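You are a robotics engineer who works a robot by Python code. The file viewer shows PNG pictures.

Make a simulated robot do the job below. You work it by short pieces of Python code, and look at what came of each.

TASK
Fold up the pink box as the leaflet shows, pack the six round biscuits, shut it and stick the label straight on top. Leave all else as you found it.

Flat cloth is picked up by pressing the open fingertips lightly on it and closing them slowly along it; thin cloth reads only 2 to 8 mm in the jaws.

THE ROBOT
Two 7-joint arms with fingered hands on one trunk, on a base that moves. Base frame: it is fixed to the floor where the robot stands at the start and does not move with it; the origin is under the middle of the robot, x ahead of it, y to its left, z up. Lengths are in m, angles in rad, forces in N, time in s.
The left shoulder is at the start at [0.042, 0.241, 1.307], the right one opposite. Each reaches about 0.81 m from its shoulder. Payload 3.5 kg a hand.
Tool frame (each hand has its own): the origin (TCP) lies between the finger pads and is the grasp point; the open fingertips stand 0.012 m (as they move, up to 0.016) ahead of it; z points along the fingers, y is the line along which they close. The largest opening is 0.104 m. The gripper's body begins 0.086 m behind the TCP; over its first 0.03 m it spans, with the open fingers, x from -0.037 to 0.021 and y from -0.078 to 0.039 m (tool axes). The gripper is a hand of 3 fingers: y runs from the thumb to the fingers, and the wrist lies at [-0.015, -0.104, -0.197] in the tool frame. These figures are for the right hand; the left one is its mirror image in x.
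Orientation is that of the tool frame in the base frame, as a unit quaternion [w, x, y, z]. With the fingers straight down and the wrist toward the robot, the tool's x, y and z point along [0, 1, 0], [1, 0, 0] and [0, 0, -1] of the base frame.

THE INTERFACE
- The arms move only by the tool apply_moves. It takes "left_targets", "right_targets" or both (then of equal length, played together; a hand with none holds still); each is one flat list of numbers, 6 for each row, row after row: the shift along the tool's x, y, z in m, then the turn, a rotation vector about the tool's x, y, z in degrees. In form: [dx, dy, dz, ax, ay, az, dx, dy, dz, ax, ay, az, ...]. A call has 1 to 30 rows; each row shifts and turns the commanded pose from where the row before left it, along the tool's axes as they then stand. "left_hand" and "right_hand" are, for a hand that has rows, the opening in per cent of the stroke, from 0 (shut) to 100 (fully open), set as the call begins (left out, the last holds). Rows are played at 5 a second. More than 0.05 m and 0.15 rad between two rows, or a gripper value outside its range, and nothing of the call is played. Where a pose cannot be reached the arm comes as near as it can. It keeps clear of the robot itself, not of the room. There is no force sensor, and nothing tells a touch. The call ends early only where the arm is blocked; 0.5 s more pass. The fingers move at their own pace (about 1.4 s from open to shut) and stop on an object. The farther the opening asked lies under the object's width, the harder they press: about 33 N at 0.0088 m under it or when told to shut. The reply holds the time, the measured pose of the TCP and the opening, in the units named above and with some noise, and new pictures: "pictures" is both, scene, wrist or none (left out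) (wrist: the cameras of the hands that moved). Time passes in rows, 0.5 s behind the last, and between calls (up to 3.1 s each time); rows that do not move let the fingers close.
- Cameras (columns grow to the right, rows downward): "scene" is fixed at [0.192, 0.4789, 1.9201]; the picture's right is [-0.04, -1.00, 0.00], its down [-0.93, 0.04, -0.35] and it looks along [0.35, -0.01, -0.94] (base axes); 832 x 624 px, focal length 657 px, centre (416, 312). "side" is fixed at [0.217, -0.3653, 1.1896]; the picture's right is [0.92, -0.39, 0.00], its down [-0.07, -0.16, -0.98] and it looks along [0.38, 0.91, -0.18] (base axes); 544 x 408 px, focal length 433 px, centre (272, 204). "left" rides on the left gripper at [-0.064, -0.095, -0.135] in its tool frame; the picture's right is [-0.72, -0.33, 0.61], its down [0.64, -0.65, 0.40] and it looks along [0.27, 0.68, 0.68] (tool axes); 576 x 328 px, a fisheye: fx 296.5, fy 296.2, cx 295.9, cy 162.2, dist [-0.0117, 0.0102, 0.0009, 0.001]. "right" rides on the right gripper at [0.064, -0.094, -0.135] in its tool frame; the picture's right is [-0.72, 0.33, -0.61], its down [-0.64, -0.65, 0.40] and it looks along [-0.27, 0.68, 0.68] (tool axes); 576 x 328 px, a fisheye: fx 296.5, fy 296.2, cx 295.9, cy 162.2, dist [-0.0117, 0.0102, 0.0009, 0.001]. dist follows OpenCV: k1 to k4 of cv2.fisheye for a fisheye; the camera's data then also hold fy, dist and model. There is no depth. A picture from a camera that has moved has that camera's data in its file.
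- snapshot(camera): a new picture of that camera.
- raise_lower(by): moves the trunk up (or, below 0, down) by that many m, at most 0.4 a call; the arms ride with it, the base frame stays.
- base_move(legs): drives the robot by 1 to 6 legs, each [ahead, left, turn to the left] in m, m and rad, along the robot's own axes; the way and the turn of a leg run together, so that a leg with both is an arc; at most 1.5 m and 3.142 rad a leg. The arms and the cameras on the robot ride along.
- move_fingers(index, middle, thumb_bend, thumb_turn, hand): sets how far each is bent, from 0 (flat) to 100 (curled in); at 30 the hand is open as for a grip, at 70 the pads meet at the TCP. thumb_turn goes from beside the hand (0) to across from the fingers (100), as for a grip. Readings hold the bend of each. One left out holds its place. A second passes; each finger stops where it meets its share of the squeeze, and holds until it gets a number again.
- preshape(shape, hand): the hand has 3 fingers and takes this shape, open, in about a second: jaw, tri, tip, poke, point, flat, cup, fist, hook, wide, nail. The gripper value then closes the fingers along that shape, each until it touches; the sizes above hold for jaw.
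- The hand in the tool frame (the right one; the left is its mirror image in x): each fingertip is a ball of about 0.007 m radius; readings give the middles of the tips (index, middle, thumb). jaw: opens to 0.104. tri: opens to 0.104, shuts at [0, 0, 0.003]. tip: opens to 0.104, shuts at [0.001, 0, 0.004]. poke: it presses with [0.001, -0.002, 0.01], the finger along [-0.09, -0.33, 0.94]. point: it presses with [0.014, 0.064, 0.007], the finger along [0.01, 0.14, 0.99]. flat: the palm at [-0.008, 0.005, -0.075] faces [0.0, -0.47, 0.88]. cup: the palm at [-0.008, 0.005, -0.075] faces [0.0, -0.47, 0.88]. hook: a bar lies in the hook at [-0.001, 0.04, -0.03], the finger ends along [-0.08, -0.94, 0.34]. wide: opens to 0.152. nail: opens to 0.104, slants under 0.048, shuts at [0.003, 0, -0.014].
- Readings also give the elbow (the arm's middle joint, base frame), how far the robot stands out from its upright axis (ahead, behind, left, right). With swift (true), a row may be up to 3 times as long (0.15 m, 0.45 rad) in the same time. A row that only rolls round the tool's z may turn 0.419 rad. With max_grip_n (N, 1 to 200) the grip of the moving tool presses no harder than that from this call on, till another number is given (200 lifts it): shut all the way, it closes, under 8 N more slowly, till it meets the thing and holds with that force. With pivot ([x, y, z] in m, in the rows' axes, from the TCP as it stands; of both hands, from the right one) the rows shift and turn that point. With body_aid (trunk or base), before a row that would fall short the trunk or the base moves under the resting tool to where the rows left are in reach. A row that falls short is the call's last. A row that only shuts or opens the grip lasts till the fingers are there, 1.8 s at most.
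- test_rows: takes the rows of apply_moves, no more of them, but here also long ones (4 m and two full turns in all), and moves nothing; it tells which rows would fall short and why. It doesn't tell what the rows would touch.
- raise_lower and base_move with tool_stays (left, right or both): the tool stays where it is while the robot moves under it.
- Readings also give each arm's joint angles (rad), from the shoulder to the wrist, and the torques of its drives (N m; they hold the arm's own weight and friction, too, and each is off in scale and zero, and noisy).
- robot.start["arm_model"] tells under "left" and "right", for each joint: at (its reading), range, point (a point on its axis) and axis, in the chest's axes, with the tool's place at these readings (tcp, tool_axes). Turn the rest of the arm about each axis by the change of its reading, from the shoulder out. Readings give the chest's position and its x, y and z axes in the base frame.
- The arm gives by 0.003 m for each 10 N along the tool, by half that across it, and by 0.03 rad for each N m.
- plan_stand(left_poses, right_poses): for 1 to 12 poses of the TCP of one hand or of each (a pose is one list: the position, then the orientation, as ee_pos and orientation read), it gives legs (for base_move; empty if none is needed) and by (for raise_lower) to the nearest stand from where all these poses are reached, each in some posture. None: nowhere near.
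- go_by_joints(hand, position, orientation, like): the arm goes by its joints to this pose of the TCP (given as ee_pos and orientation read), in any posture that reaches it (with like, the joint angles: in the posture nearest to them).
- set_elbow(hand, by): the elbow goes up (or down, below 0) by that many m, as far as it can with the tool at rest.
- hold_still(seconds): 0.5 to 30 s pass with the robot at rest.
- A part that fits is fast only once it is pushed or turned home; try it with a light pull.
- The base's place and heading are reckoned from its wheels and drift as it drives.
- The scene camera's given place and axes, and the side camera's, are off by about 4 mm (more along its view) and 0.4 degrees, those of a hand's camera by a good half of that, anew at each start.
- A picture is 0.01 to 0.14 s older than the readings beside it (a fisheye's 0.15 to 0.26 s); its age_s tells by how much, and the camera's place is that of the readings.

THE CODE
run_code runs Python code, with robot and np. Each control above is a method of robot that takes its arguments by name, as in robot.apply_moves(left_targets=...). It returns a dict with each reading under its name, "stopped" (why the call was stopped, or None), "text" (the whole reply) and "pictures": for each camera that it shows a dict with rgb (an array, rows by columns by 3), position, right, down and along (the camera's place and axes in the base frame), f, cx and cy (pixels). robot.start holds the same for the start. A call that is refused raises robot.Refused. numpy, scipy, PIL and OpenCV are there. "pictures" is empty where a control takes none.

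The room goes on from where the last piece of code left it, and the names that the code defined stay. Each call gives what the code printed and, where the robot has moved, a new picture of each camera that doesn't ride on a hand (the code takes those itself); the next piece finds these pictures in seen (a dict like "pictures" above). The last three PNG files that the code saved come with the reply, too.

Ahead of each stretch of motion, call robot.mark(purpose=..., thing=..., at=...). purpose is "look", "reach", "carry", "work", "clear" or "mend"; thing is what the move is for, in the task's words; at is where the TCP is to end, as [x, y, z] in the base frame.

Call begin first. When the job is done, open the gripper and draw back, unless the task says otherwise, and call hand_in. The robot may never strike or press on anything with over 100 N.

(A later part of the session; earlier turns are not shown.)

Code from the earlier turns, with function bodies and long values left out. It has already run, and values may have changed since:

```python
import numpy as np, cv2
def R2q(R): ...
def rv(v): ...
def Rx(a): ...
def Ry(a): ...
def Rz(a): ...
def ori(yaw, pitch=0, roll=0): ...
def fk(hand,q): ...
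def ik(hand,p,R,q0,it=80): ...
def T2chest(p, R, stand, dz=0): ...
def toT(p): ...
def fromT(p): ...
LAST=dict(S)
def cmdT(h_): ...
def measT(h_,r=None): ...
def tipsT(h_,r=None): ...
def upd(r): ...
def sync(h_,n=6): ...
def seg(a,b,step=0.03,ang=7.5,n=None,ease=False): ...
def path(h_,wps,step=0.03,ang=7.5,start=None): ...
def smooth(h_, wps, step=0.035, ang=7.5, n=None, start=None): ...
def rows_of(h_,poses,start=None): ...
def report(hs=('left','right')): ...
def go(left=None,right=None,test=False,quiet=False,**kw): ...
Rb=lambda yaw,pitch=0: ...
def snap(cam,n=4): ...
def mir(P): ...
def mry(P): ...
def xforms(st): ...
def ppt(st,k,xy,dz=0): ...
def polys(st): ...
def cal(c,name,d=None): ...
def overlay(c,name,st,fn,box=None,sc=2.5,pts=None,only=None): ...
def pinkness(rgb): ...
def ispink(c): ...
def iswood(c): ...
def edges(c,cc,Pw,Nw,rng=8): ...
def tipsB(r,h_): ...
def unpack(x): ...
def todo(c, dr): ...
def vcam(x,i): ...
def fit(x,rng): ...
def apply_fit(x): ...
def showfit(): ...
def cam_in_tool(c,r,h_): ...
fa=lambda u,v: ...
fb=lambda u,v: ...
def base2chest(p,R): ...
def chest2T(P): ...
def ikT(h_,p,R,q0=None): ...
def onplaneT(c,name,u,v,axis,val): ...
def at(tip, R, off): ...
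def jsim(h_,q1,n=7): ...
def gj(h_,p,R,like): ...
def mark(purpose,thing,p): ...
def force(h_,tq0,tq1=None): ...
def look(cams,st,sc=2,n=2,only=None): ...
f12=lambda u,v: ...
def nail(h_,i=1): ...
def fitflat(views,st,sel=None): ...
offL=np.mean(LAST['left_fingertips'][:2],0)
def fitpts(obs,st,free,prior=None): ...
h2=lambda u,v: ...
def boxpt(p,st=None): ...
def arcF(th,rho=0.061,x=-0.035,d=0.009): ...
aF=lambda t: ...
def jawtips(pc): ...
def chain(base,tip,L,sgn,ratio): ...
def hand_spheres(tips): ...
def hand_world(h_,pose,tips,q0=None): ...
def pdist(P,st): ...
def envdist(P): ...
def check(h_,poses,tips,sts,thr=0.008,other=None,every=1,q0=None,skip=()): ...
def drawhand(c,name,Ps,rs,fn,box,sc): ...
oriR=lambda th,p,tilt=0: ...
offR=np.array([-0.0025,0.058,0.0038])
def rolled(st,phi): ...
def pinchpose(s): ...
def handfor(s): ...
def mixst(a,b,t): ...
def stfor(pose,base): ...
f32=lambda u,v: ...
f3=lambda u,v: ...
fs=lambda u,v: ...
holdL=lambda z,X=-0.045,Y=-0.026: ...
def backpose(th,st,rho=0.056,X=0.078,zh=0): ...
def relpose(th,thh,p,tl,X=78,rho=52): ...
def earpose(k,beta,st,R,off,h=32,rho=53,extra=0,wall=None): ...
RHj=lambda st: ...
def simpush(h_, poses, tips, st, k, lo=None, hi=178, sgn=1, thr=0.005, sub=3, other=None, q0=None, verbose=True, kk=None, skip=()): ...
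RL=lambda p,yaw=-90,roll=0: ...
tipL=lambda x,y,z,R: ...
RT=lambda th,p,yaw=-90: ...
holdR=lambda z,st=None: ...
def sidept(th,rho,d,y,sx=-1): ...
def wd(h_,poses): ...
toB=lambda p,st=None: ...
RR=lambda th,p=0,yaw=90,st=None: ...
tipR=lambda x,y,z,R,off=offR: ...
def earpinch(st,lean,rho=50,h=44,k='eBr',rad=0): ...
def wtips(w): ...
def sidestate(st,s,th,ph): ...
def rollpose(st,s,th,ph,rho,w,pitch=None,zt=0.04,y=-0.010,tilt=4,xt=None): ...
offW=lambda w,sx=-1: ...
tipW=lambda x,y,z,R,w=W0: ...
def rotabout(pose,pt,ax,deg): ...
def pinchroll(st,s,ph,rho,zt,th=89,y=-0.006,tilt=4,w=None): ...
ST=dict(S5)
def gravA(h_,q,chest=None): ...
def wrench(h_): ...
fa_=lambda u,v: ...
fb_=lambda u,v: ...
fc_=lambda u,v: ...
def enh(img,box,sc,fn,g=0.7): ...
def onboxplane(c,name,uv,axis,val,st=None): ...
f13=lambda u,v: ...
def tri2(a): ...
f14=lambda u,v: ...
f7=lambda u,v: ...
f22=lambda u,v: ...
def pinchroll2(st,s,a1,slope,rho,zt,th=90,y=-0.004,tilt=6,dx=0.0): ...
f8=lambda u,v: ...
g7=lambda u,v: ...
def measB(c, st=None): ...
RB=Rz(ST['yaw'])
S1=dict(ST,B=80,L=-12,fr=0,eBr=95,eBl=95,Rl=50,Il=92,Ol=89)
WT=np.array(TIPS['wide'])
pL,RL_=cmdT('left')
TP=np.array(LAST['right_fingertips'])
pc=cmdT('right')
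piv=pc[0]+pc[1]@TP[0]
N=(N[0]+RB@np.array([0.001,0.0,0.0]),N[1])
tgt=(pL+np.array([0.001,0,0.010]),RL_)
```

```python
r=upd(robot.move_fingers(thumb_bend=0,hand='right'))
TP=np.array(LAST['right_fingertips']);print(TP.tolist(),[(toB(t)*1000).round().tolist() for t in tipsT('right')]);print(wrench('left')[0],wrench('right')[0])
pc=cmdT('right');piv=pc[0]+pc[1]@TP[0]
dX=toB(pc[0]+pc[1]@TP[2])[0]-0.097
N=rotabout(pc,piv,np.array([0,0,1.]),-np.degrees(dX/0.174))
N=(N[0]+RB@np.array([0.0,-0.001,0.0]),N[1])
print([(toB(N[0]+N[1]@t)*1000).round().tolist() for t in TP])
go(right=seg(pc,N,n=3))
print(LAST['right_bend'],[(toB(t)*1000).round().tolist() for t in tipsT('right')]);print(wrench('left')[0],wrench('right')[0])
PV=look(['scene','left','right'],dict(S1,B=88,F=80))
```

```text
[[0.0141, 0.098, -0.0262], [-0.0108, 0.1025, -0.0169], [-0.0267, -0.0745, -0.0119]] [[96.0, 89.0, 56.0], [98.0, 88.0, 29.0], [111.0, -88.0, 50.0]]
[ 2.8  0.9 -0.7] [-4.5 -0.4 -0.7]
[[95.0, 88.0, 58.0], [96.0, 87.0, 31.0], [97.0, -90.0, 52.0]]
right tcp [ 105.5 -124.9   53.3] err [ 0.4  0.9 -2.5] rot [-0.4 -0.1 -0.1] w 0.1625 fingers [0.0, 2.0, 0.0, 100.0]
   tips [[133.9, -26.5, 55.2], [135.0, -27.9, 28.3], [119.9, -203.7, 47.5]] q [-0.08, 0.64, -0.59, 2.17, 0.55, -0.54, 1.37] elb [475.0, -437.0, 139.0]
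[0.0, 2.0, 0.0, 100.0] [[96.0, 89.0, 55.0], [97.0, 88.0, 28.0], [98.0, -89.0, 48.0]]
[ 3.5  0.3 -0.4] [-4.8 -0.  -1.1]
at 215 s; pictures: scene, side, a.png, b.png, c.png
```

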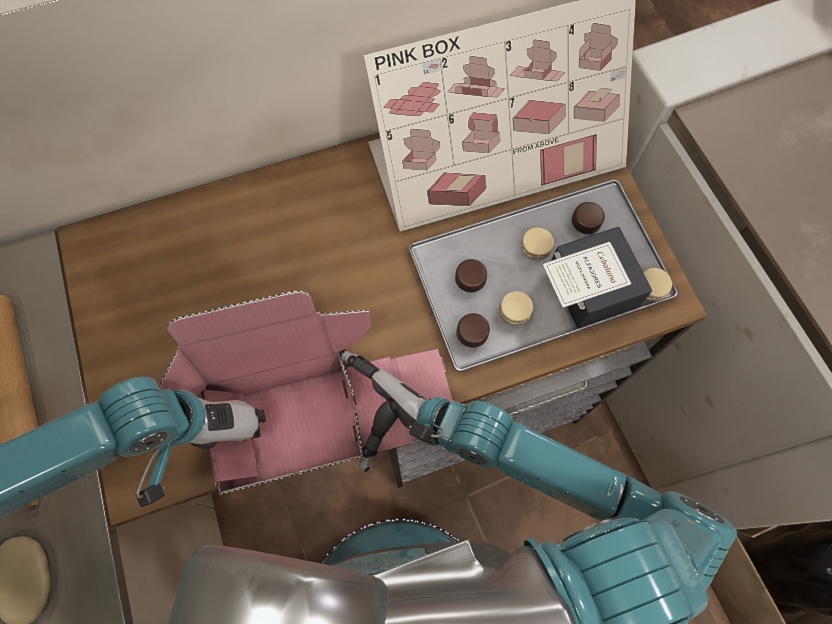

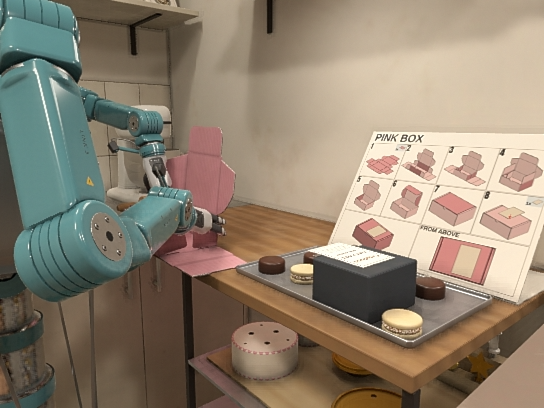

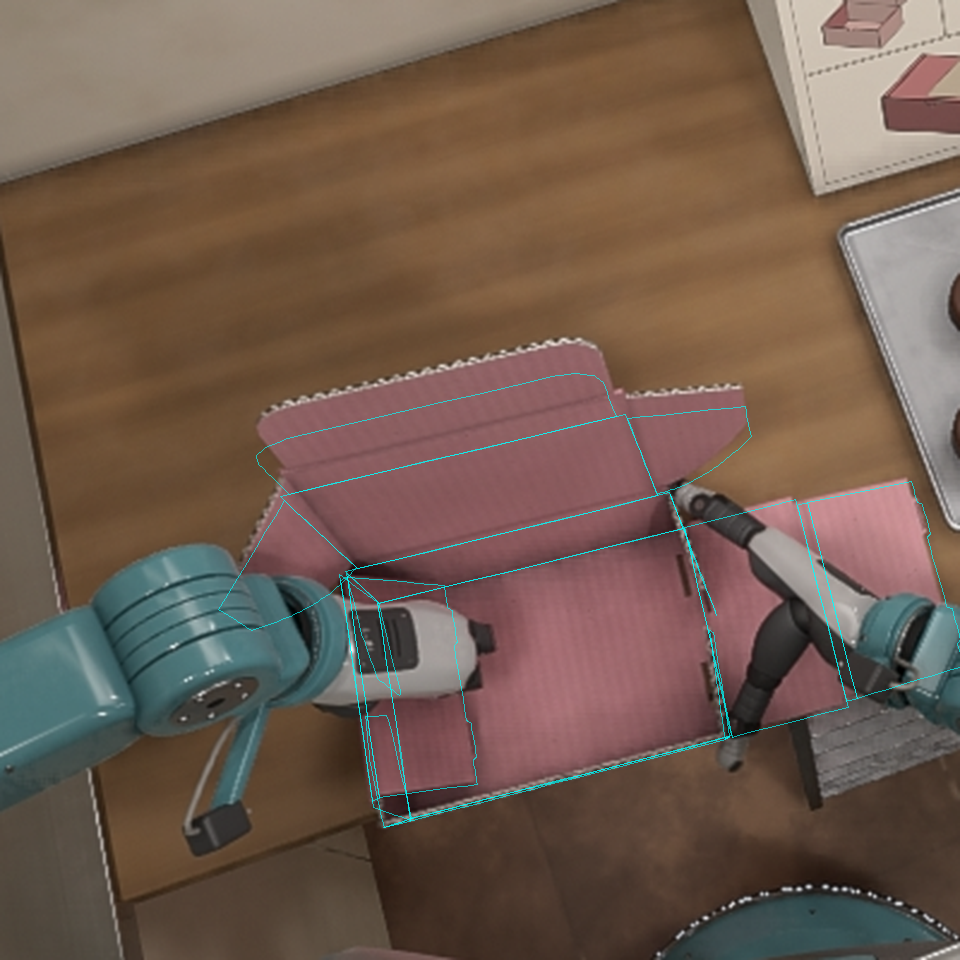

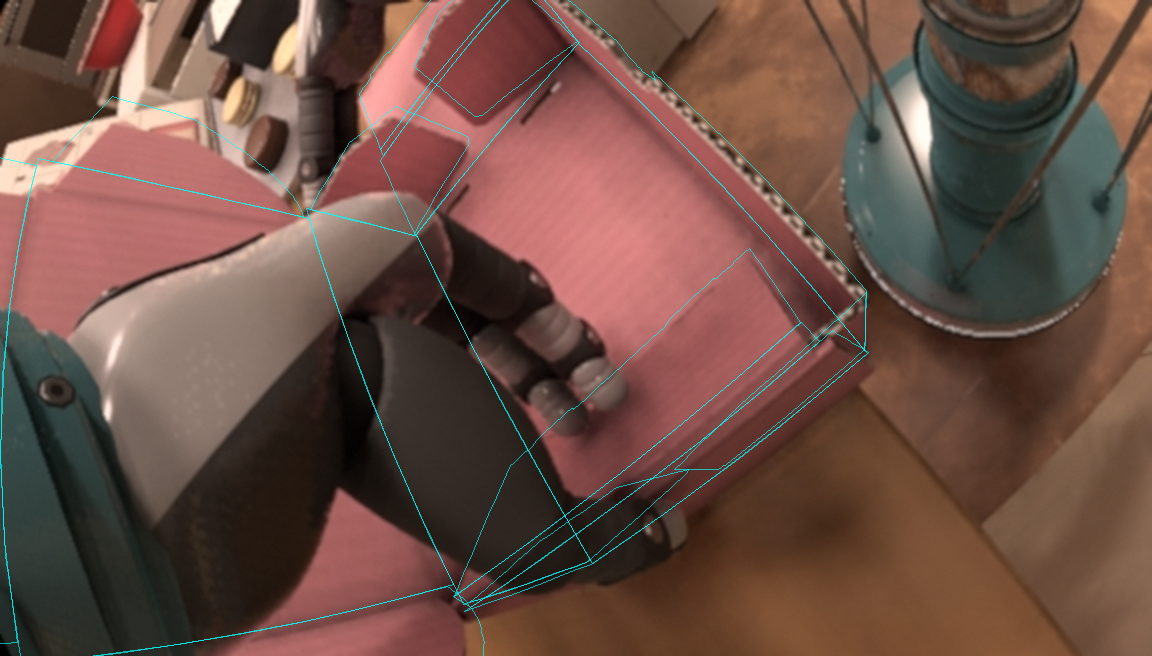

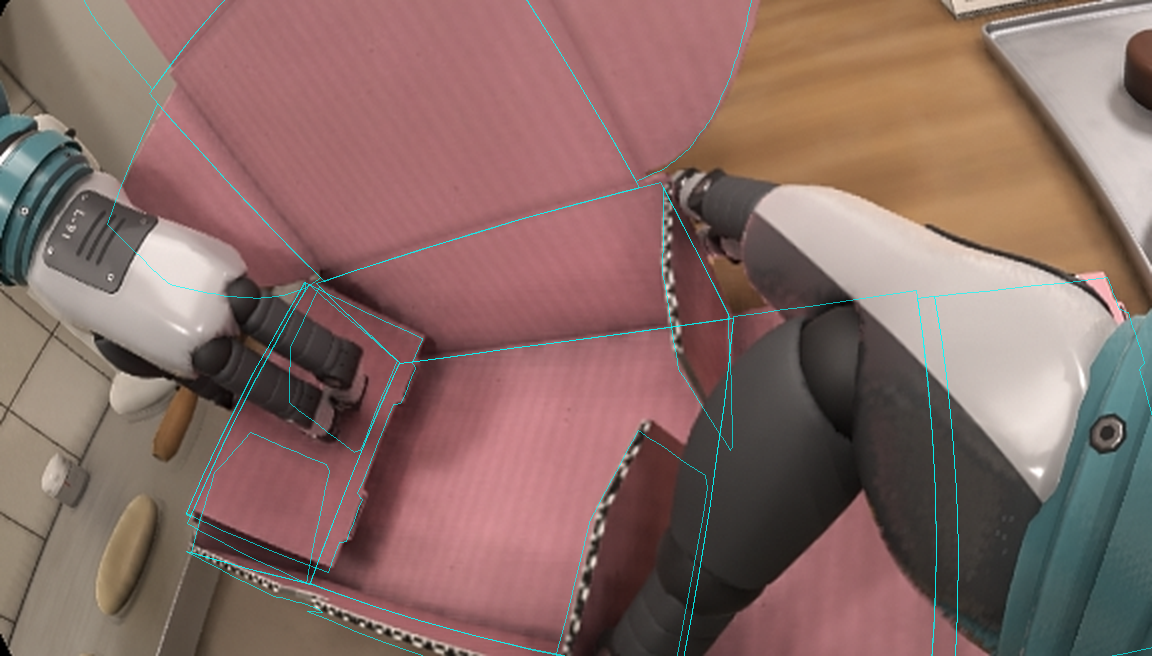

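```python
r=upd(robot.move_fingers(thumb_bend=22,hand='right'))
print(LAST['right_bend'],LAST['right_fingertips'],[(toB(t)*1000).round().tolist() for t in tipsT('right')]);print(wrench('left')[0],wrench('right')[0])
PV=look(['scene','left','right'],dict(S1,B=88,F=86))
```

```text
[0.0, 2.0, 14.0, 100.0] [[0.0137, 0.0966, -0.0249], [-0.0108, 0.1025, -0.0169], [-0.0299, -0.0684, -0.0087]] [[95.0, 88.0, 55.0], [97.0, 89.0, 29.0], [95.0, -83.0, 44.0]]
[ 5.3 -0.3 -0.5] [-4.7 -0.2  0. ]
at 217 s; pictures: scene, side, a.png, b.png, c.png
```

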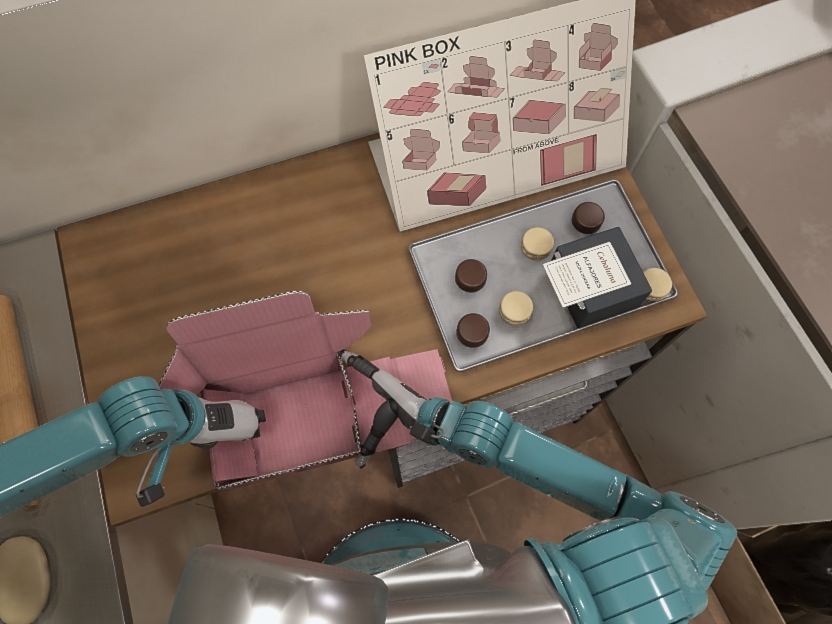

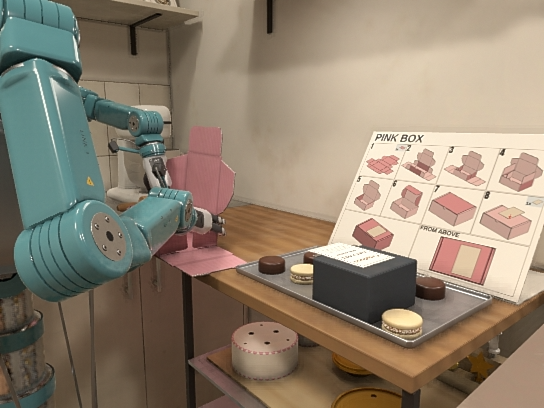

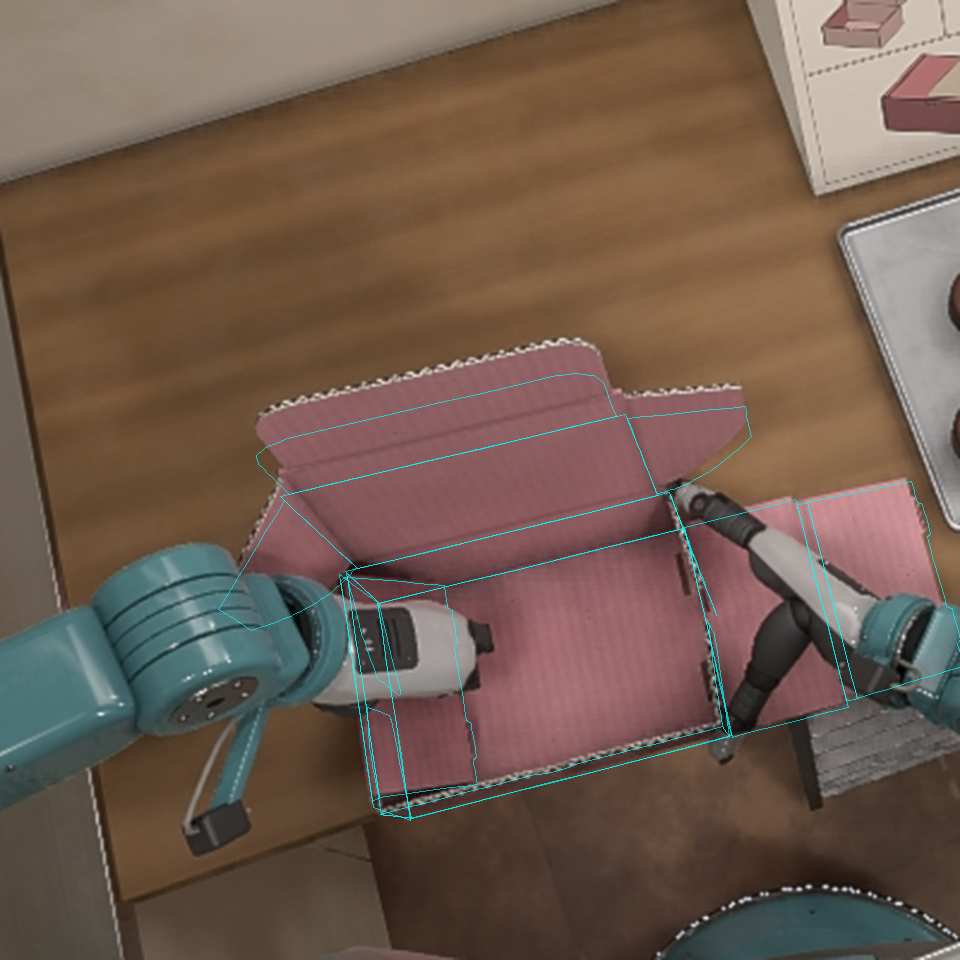

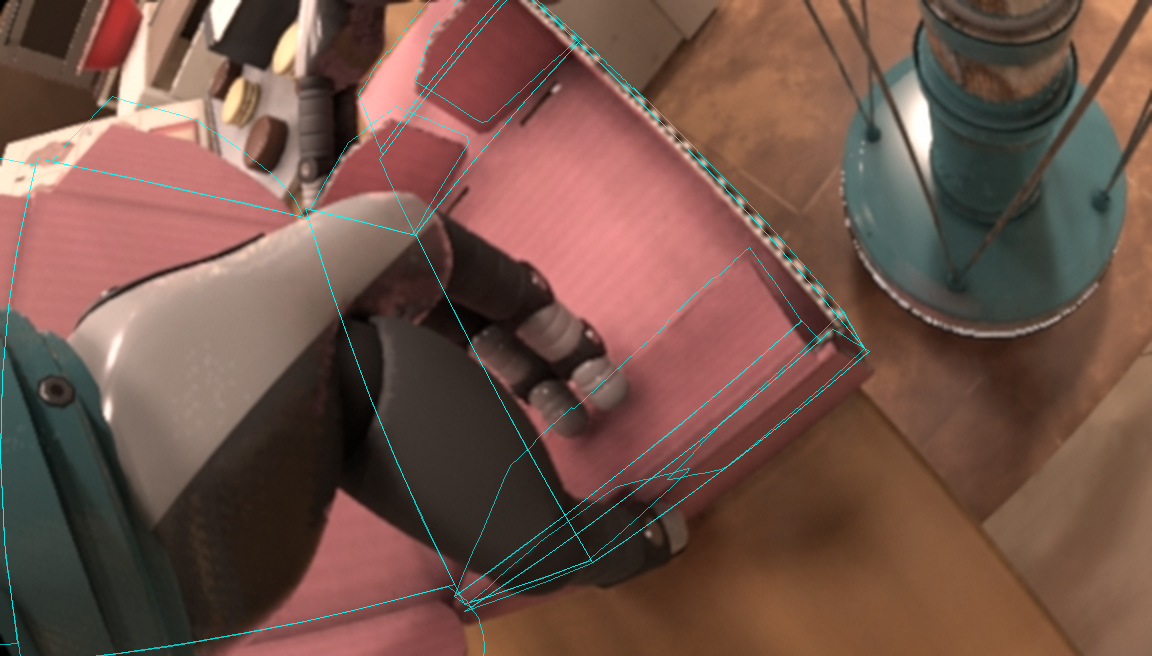

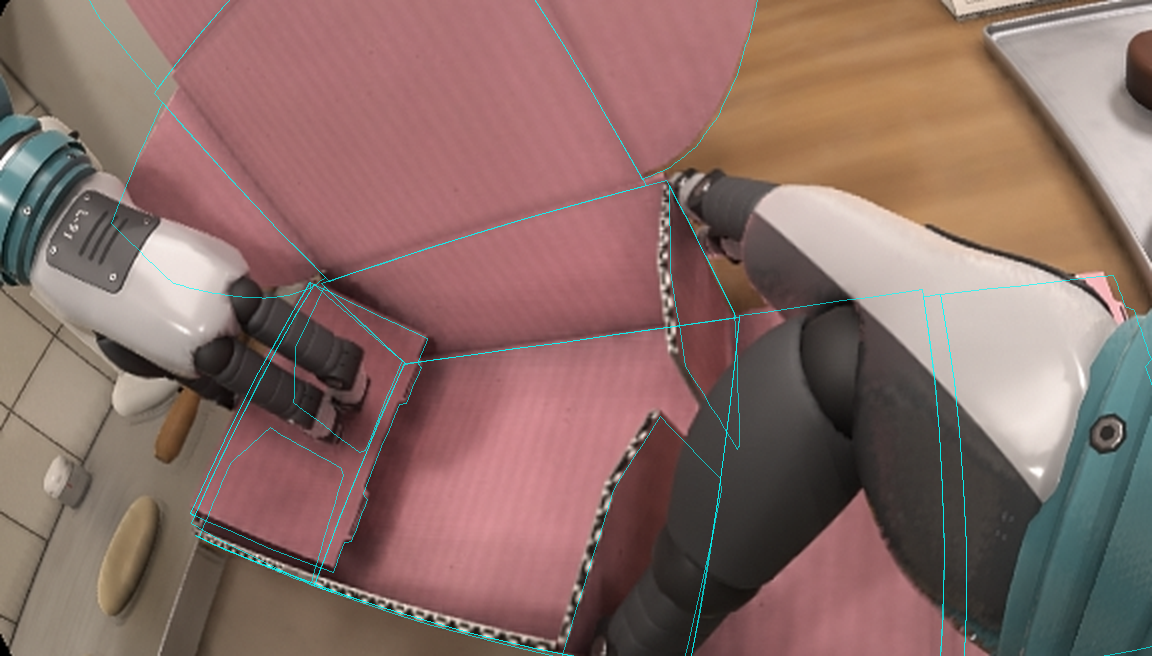

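```python
ST.update(x=29.2,y=-105.2,yaw=-4.4,F=87,B=88,L=-4,fr=0,eBr=84,eBl=90,eFr=87,fl=48);RB=Rz(ST['yaw'])
print([(toB(t)*1000).round().tolist() for t in tipsT('left')])
res=[]
for a1,sl,zt in ((52,54,0.063),(62,62,0.058),(72,71,0.052),(82,81,0.047),(90,90,0.042)):
    pose,s_,w_,pt=pinchroll2(ST,'l',a1,sl,0.044,zt,th=90,y=-0.001,tilt=6,dx=0.0)
    res.append((pose,s_,w_));print(sl,(pose[0]*1000).round(1),round(w_,4),round(pt,1))
    check('left',[pose],wtips(w_),s_,thr=0.004)
print(cmdT('left')[0])
```

```text
[[-66.0, -4.0, 53.0], [-63.0, 12.0, 54.0], [-110.0, -1.0, 67.0]]
54 [ -56.1 -101.4   60.5] 0.0336 -16.9
0  [1.2, 0.7, -1.5, 2.1, 1.2, -1.2, -0.4] eFl/thumb3 2, Ol/thumb3 -0, Rl/thumb3 1, Il/index3 -1
62 [ -58.  -101.2   55.3] 0.0299 -18.7
0  [1.2, 0.7, -1.5, 2.1, 1.2, -1.2, -0.4] eFl/thumb3 0, Ol/thumb3 -0, Rl/thumb2 1, Il/index3 -1
71 [ -60.6 -101.    49.6] 0.0245 -19.8
0  [1.2, 0.7, -1.5, 2.0, 1.2, -1.2, -0.4] eFl/thumb3 0, Ol/thumb3 -0, Rl/thumb2 1, Il/index3 -0
81 [ -63.9 -100.7   44.5] 0.0179 -22.8
0  [1.2, 0.7, -1.5, 2.0, 1.2, -1.2, -0.3] eFl/thumb3 -0, Ol/thumb2 -1, Rl/thumb2 -1, Il/index3 -0
90 [ -67.3 -100.4   40.3] 0.0108 -24.0
0  [1.2, 0.7, -1.5, 2.0, 1.1, -1.3, -0.3] eFl/thumb3 -0, Ol/thumb2 -1, Rl/thumb2 -1, Il/middle3 -0
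[-0.0511 -0.1008  0.0621]
at 217 s; pictures: none, as the robot has not moved
```

```python
res=[]
for a1,sl,zt in ((56,57,0.061),(64,64,0.056),(72,71,0.051),(82,81,0.044),(90,90,0.039)):
    pose,s_,w_,pt=pinchroll2(ST,'l',a1,sl,0.044,zt,th=90,y=-0.001,tilt=6,dx=0.0)
    res.append((pose,s_,w_));print(sl,(pose[0]*1000).round(1),round(w_,4),round(pt,1))
mark('work','left inner wall of the pink box',res[-1][0][0])
go(left=[r_[0] for r_ in res[:3]],left_hand=res[2][2]/0.152*100,max_grip_n=25)
print([(toB(t)*1000).round().tolist() for t in tipsT('left')]);print(LAST['right_bend'],wrench('left')[0],wrench('right')[0])
PV=look(['scene','left','right'],res[2][1])
```

```text
57 [ -56.8 -101.3   58.5] 0.0323 -17.5
64 [ -58.6 -101.2   53.7] 0.0285 -18.1
71 [ -60.7 -101.    49.1] 0.0241 -18.4
81 [ -64.3 -100.7   43.2] 0.0168 -17.8
90 [ -67.7 -100.4   39. ] 0.0097 -17.5
left tcp [-61.7 -98.6  51.4] err [-1.   2.4  2.3] rot [0.1 0.1 0.1] w 0.0208 wide [69.0, 65.0, 61.0, 100.0]
   tips [[-51.2, -104.2, 45.1], [-47.4, -88.1, 46.2], [-80.0, -98.1, 55.5]] q [1.41, 0.74, -1.74, 2.04, 1.27, -1.03, -0.31] elb [-356.0, -189.0, 337.0]
[[-80.0, -5.0, 45.0], [-78.0, 11.0, 46.0], [-109.0, -1.0, 55.0]]
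[0.0, 2.0, 15.0, 100.0] [ 6.4  0.5 -8.7] [-8.9  1.7 -1.2]
at 218 s; pictures: scene, side, a.png, b.png, c.png
```

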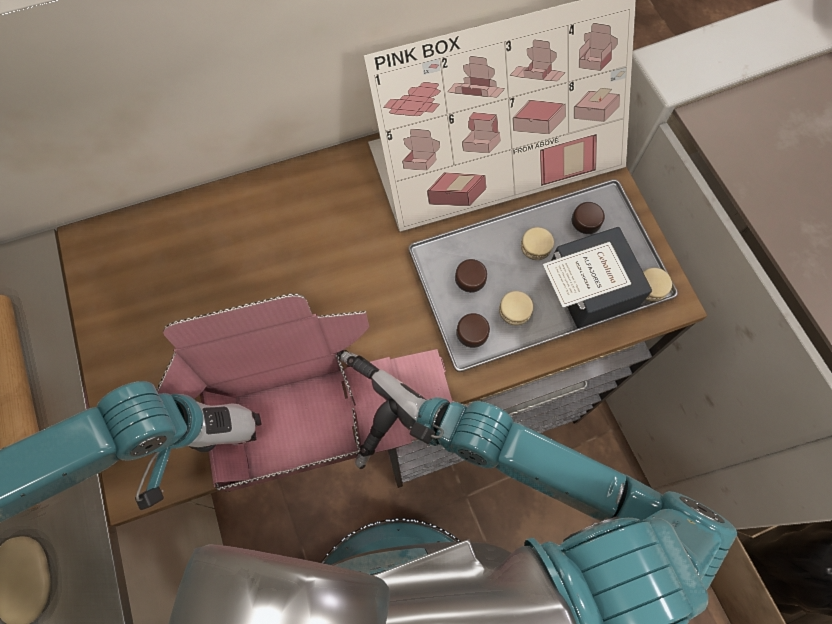

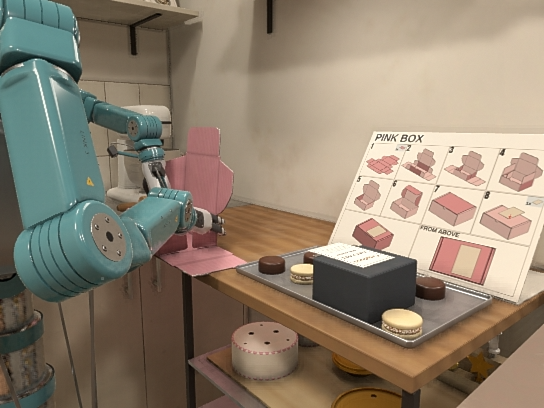

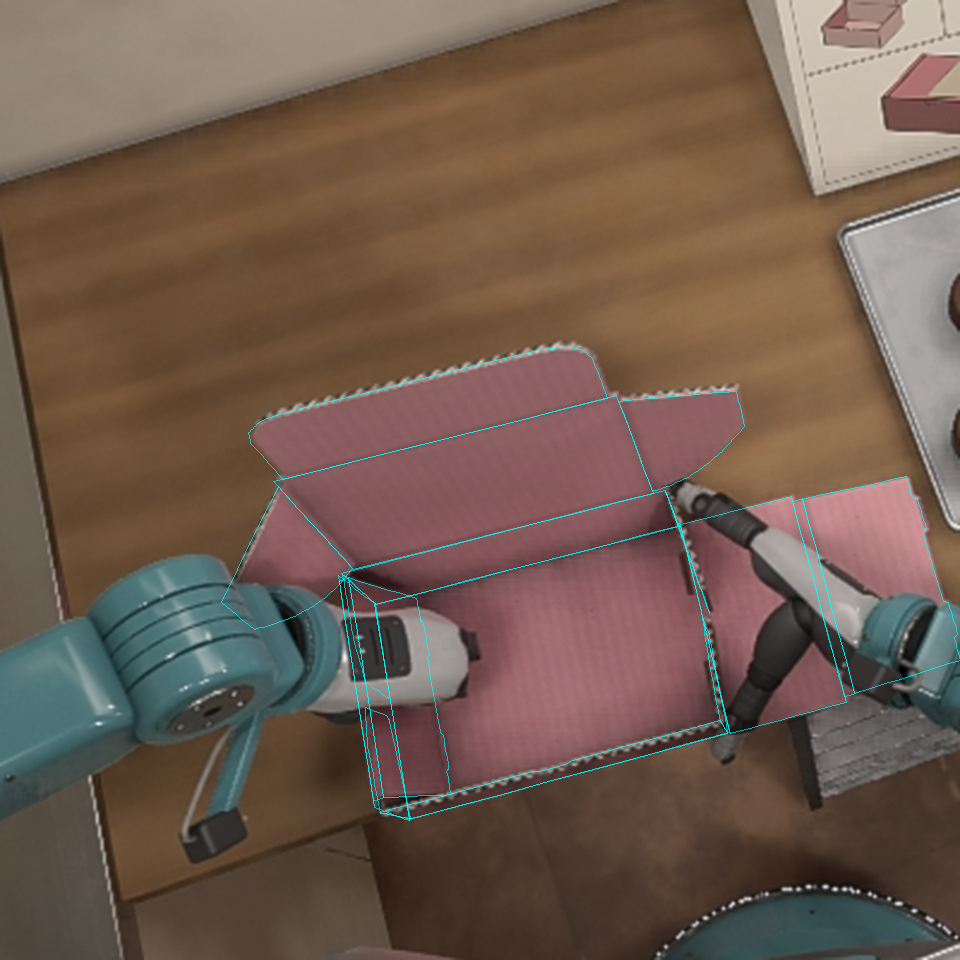

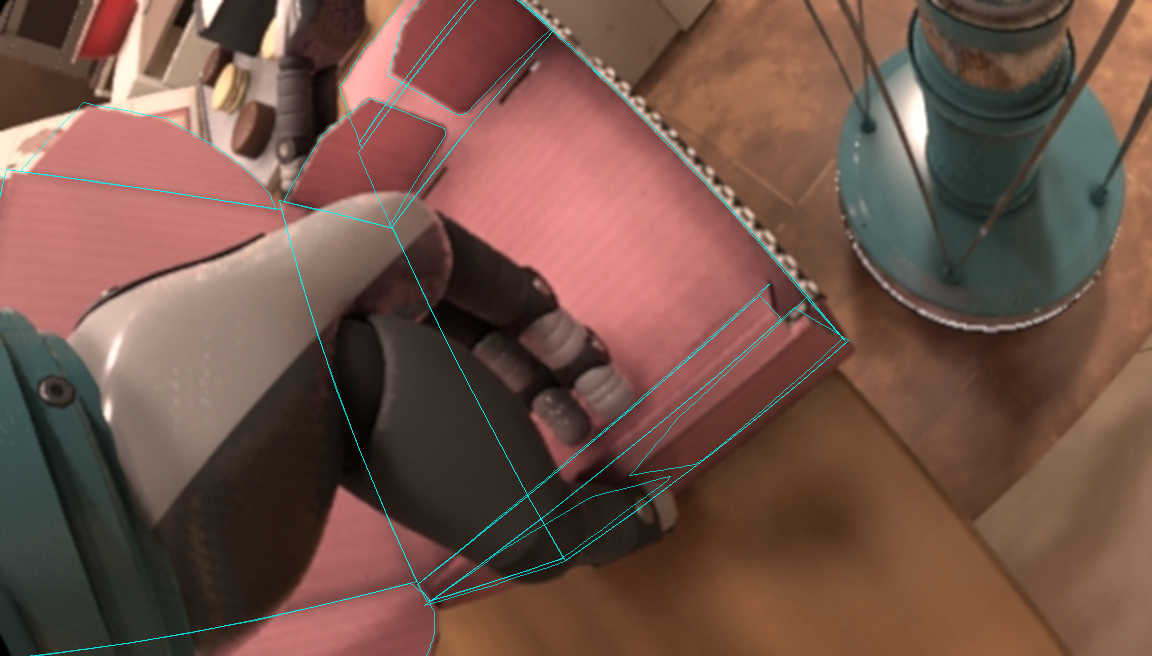

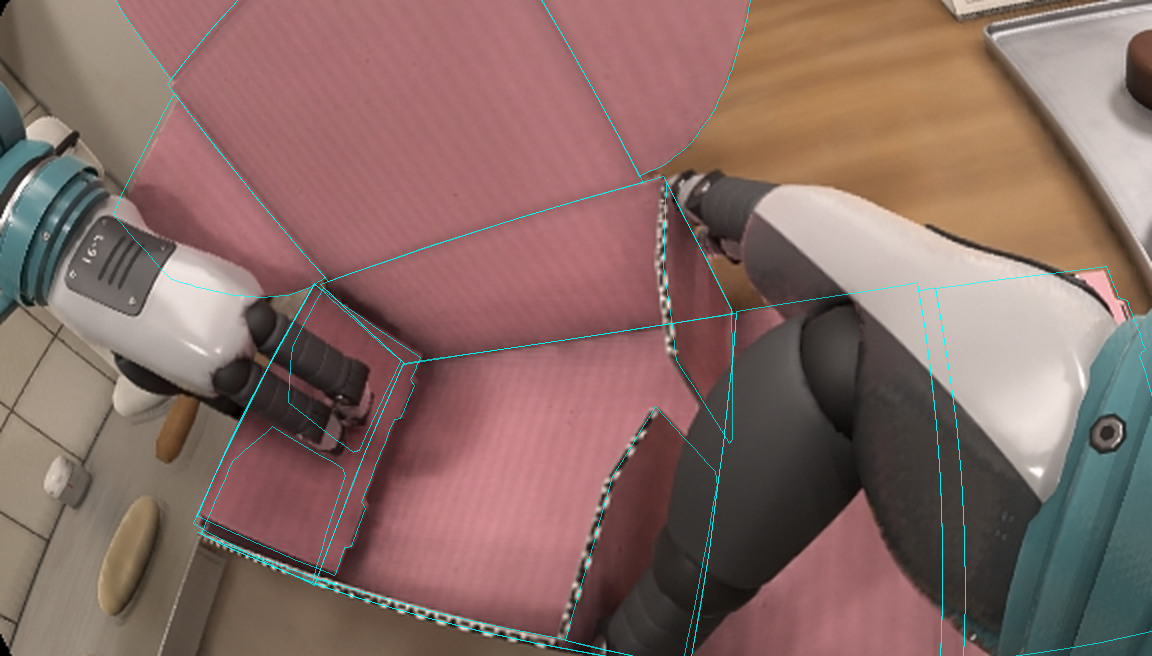

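```python
P2=[(r_[0][0]+RB@np.array([-0.0008,0,0.001]),r_[0][1]) for r_ in res[3:]]
go(left=P2+[P2[-1]]*2,left_hand=0,max_grip_n=25)
print([(toB(t)*1000).round().tolist() for t in tipsT('left')]);print(LAST['right_bend'],wrench('left')[0],wrench('right')[0])
PV=look(['scene','left','right'],res[4][1])
```

```text
left tcp [-68.3 -98.5  43.2] err [0.2 1.8 3.2] rot [ 0.3 -0.   0.1] w 0.0158 wide [71.0, 71.0, 62.0, 100.0]
   tips [[-62.7, -104.5, 38.7], [-59.8, -87.9, 42.3], [-81.6, -99.1, 46.6]] q [1.39, 0.76, -1.74, 2.04, 1.27, -1.0, -0.35] elb [-366.0, -196.0, 332.0]
[[-92.0, -6.0, 39.0], [-90.0, 10.0, 42.0], [-111.0, -2.0, 47.0]]
[0.0, 2.0, 18.0, 100.0] [  5.1  -0.6 -12.5] [-4.4 -1.  -0.9]
at 219 s; pictures: scene, side, a.png, b.png, c.png
```

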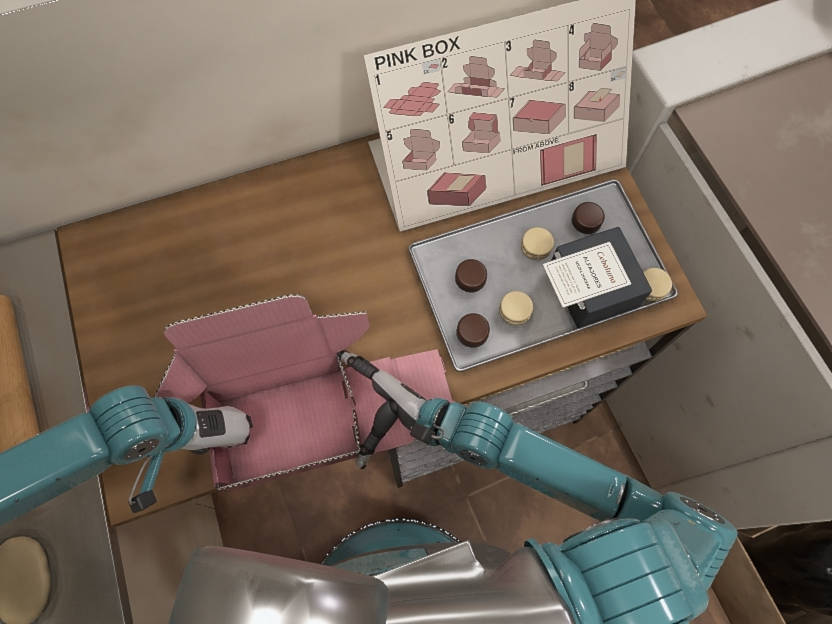

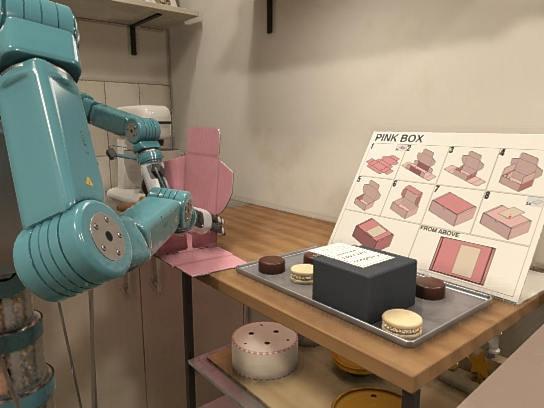

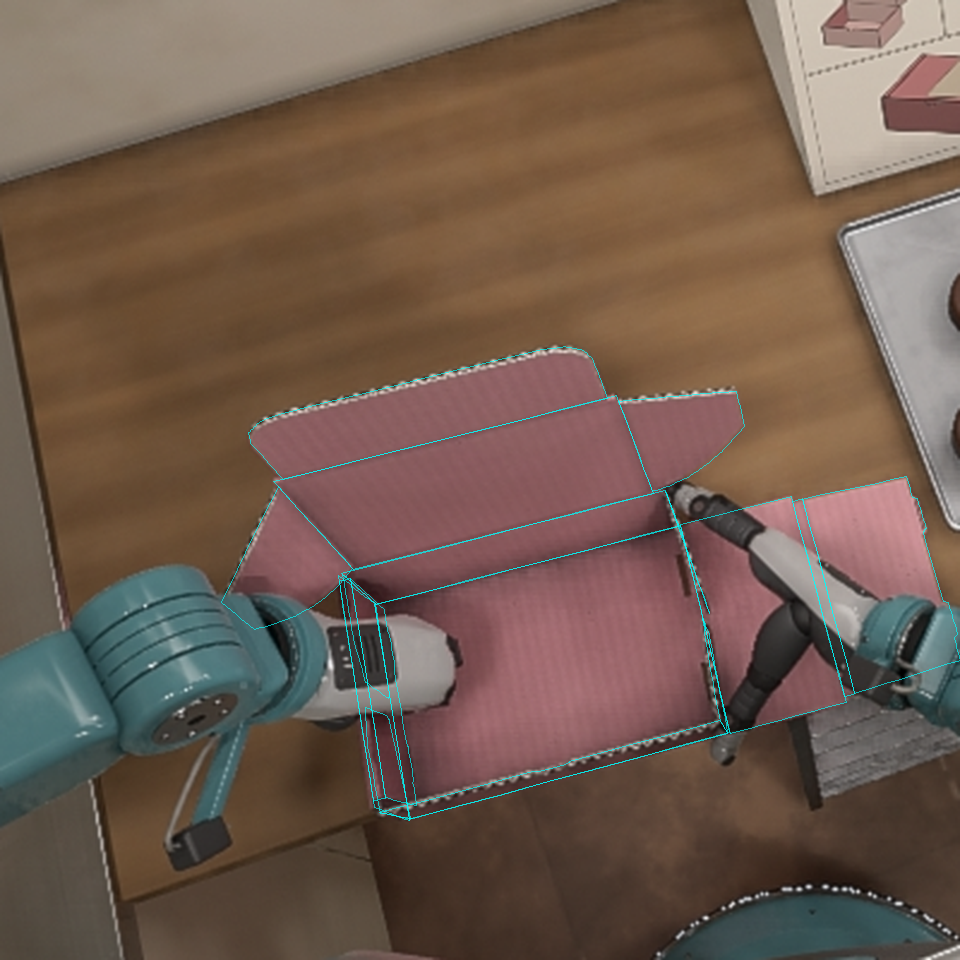

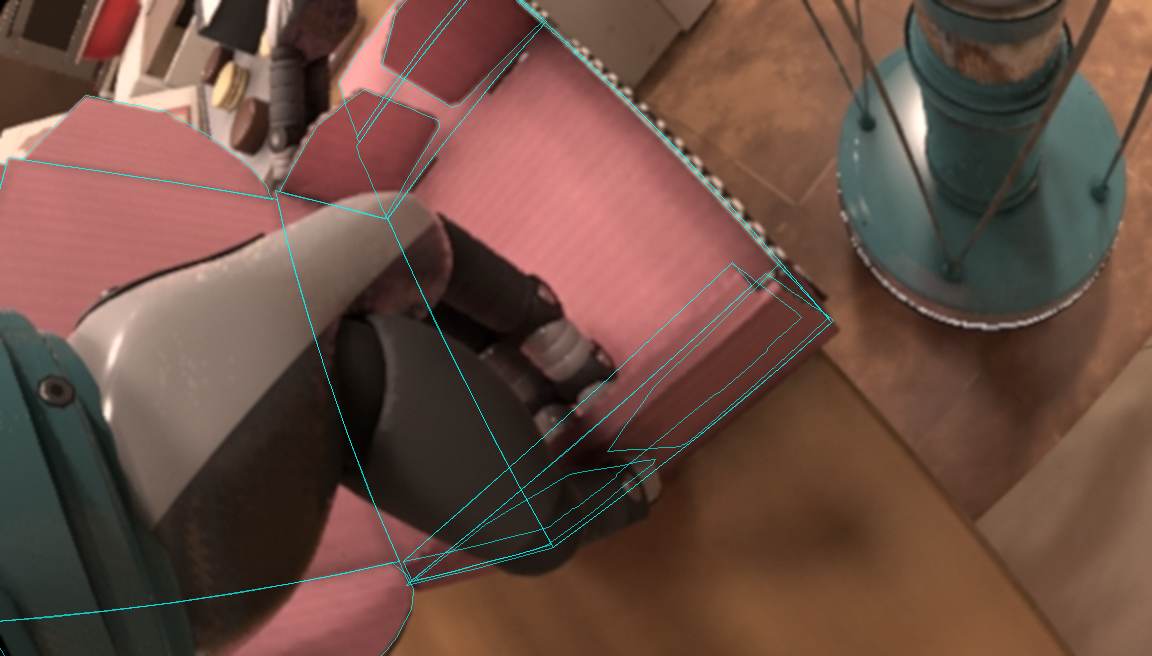

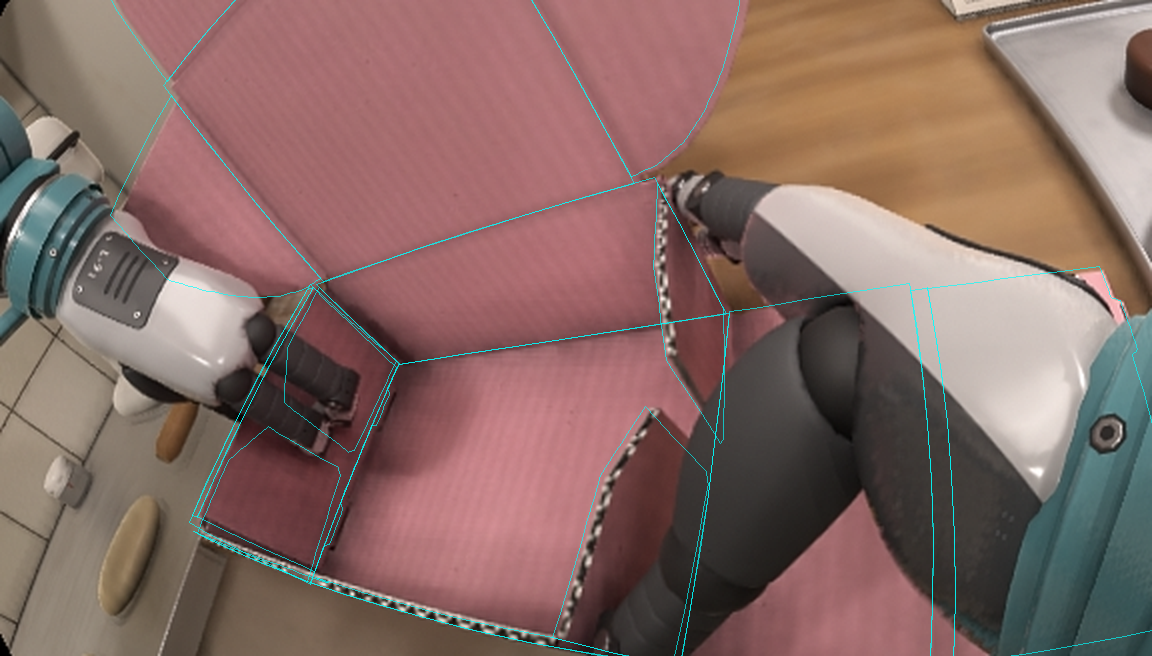

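```python
cr=snap('right',10)
enh(cr['rgb'],(130,160,230,300),7,'a.png',0.6)
cs=snap('side',8);enh(cs['rgb'],(110,170,240,290),7,'b.png',0.7)
```

```text
at 219 s; pictures: a.png, b.png
```

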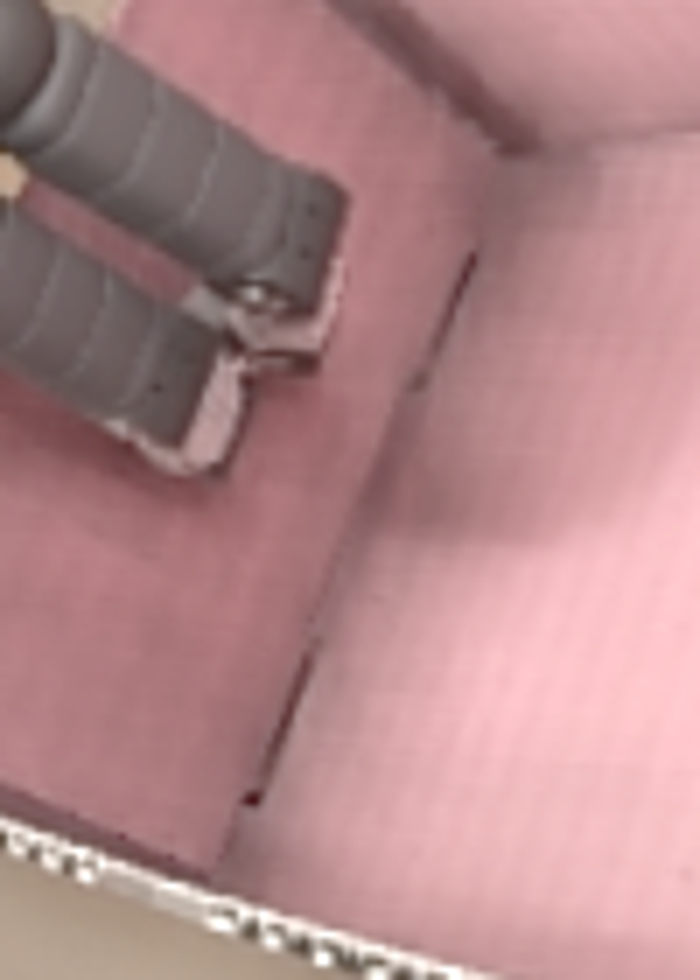

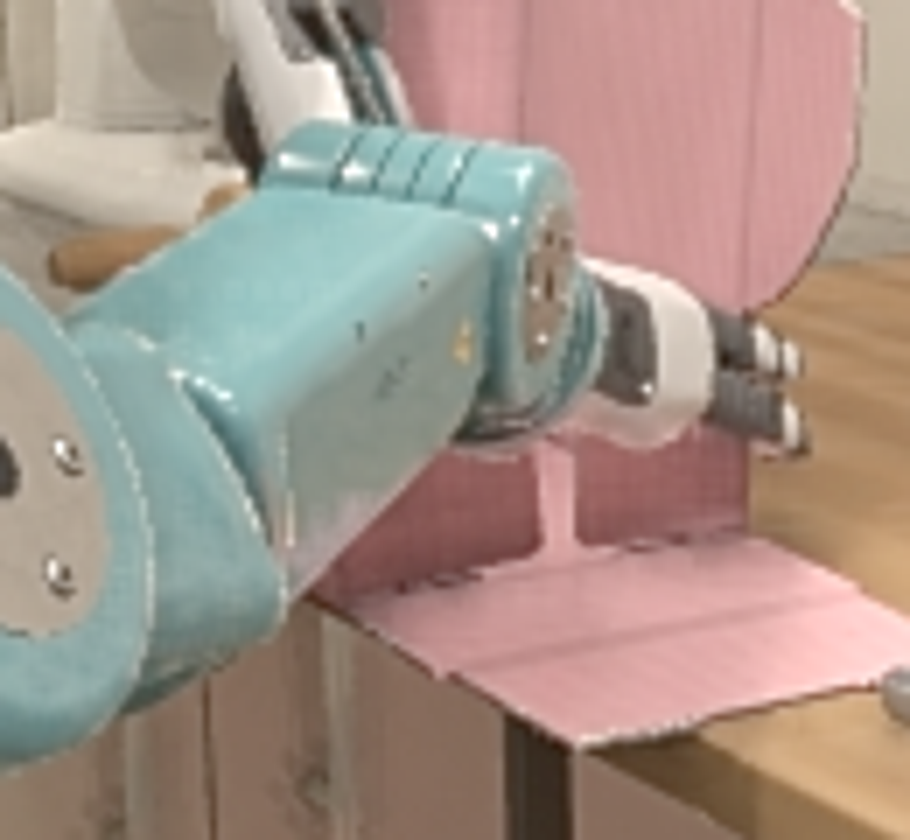

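```python
ST.update(x=28.8,y=-105.6,yaw=-4.5,F=83,B=83,L=-2,fr=0,eBr=84,eBl=90,eFl=90,eFr=87,fl=48,Ol=90,Rl=90,Il=90);RB=Rz(ST['yaw'])
print(offL,offR)
# holder pose
for pt_,x_ in ((-32,-0.03),(-32,-0.02),(-38,-0.03)):
    Rh=RT(4,pt_);H=at(boxpt([x_,-0.016,0.008]),Rh,WT[:2].mean(0)*[-1,1,1])
    print(pt_,x_,wd('left',[H]));check('left',[H],WT,dict(ST,Or=90,Rr=45,Ir=45),thr=0.02)
```

```text
[0.0017 0.058  0.0032] [-0.0025  0.058   0.0038]
-32 -0.03 [0.35]
0  [1.3, 0.6, -1.6, 2.0, 1.1, -1.4, -0.2] base/index3 -0, table/index3 3
-32 -0.02 [0.352]
0  [1.3, 0.6, -1.6, 2.0, 1.2, -1.4, -0.2] base/index3 -0, table/index3 3
-38 -0.03 [0.355]
0  [1.4, 0.6, -1.7, 2.0, 1.2, -1.4, -0.1] base/index3 -0, table/index3 3
at 219 s; pictures: none, as the robot has not moved
```

```python
WU=0.108;TU=wtips(WU);offU=TU[0]
Ru=RB@ori(-12,36,68)
U=lambda P,R=Ru:at(boxpt(P),R,offU)
pc=cmdT('right')
Pret=(pc[0]+RB@np.array([0.035,0.003,0.006]),pc[1])
Rm=RB@ori(-8,12,67)
wps=[U([0.158,-0.02,0.052],Rm),U([0.162,-0.084,0.026],RB@ori(-11,30,68)),U([0.162,-0.090,-0.006]),U([0.162,-0.078,-0.027]),U([0.162,-0.059,-0.027])]
PR1=smooth('right',wps,step=0.025,ang=7.5,start=Pret);print(len(PR1),wd('right',PR1))
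q=check('right',PR1,TU,ST,thr=0.03)
arc=[U(sidept(th,0.060,0.0085,-0.059,1),Ru) for th in (3,15,28,40,52,64,75,84,88)]
sts,q2=simpush('right',[PR1[-1]]+arc,TU,ST,'Or',kk=['Or','Rr','Ir'],q0=q,thr=0.02)
```

```text
10 [0.309, 0.311, 0.322, 0.337, 0.358, 0.386, 0.416, 0.448, 0.473, 0.475]
0   F/thumb3 19, eFr/thumb3 19, eBr/index3 14
1   eBr/index3 29
2   Or/middle3 30, torso/cam 22
3   Or/middle3 26, Rr/middle3 28, Ir/middle2 29, table/middle3 29, torso/cam 18
4   Or/middle3 20, Rr/middle3 21, Ir/middle2 21, table/middle3 24, torso/cam 13
5   Or/middle3 10, Rr/middle3 13, Ir/middle3 15, torso/thumb1 -5
6   Or/middle3 1, Rr/middle3 7, Ir/middle3 11, torso/thumb1 -11
7   Or/index3 11, Rr/middle3 15, Ir/middle3 19, torso/thumb1 -12
8   Or/index2 16, Rr/index2 19, Ir/index2 20, table/middle3 28, torso/thumb1 -3
9  [-0.2, 0.7, -1.1, 1.4, 0.7, 1.0, 0.4] Or/index2 10, Rr/index2 10, Ir/index2 10, table/middle3 6, torso/cam 4
0 Or 0   table/middle3 6, torso/cam 4
1 Or 8 index2  table/middle3 6, torso/cam 4
2 Or 18 index2  table/middle3 6, torso/cam 4
3 Or 28 index2  table/middle3 8, torso/cam 1
4 Or 40 index3  table/middle3 16, torso/cam -5
5 Or 52 index3  torso/cam -12
6 Or 64 index3  torso/cam -22
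7 Or 75 index3  eFr/index3 16, torso/cam -26
8 Or 84 index3  F/index3 16, eFr/index3 7, torso/cam -26
9 Or 88 index3  F/index3 14, eFr/index3 3, torso/cam -26
q [-0.17, 0.76, -1.13, 1.88, 1.02, 0.87, 0.05]
at 219 s; pictures: none, as the robot has not moved
```

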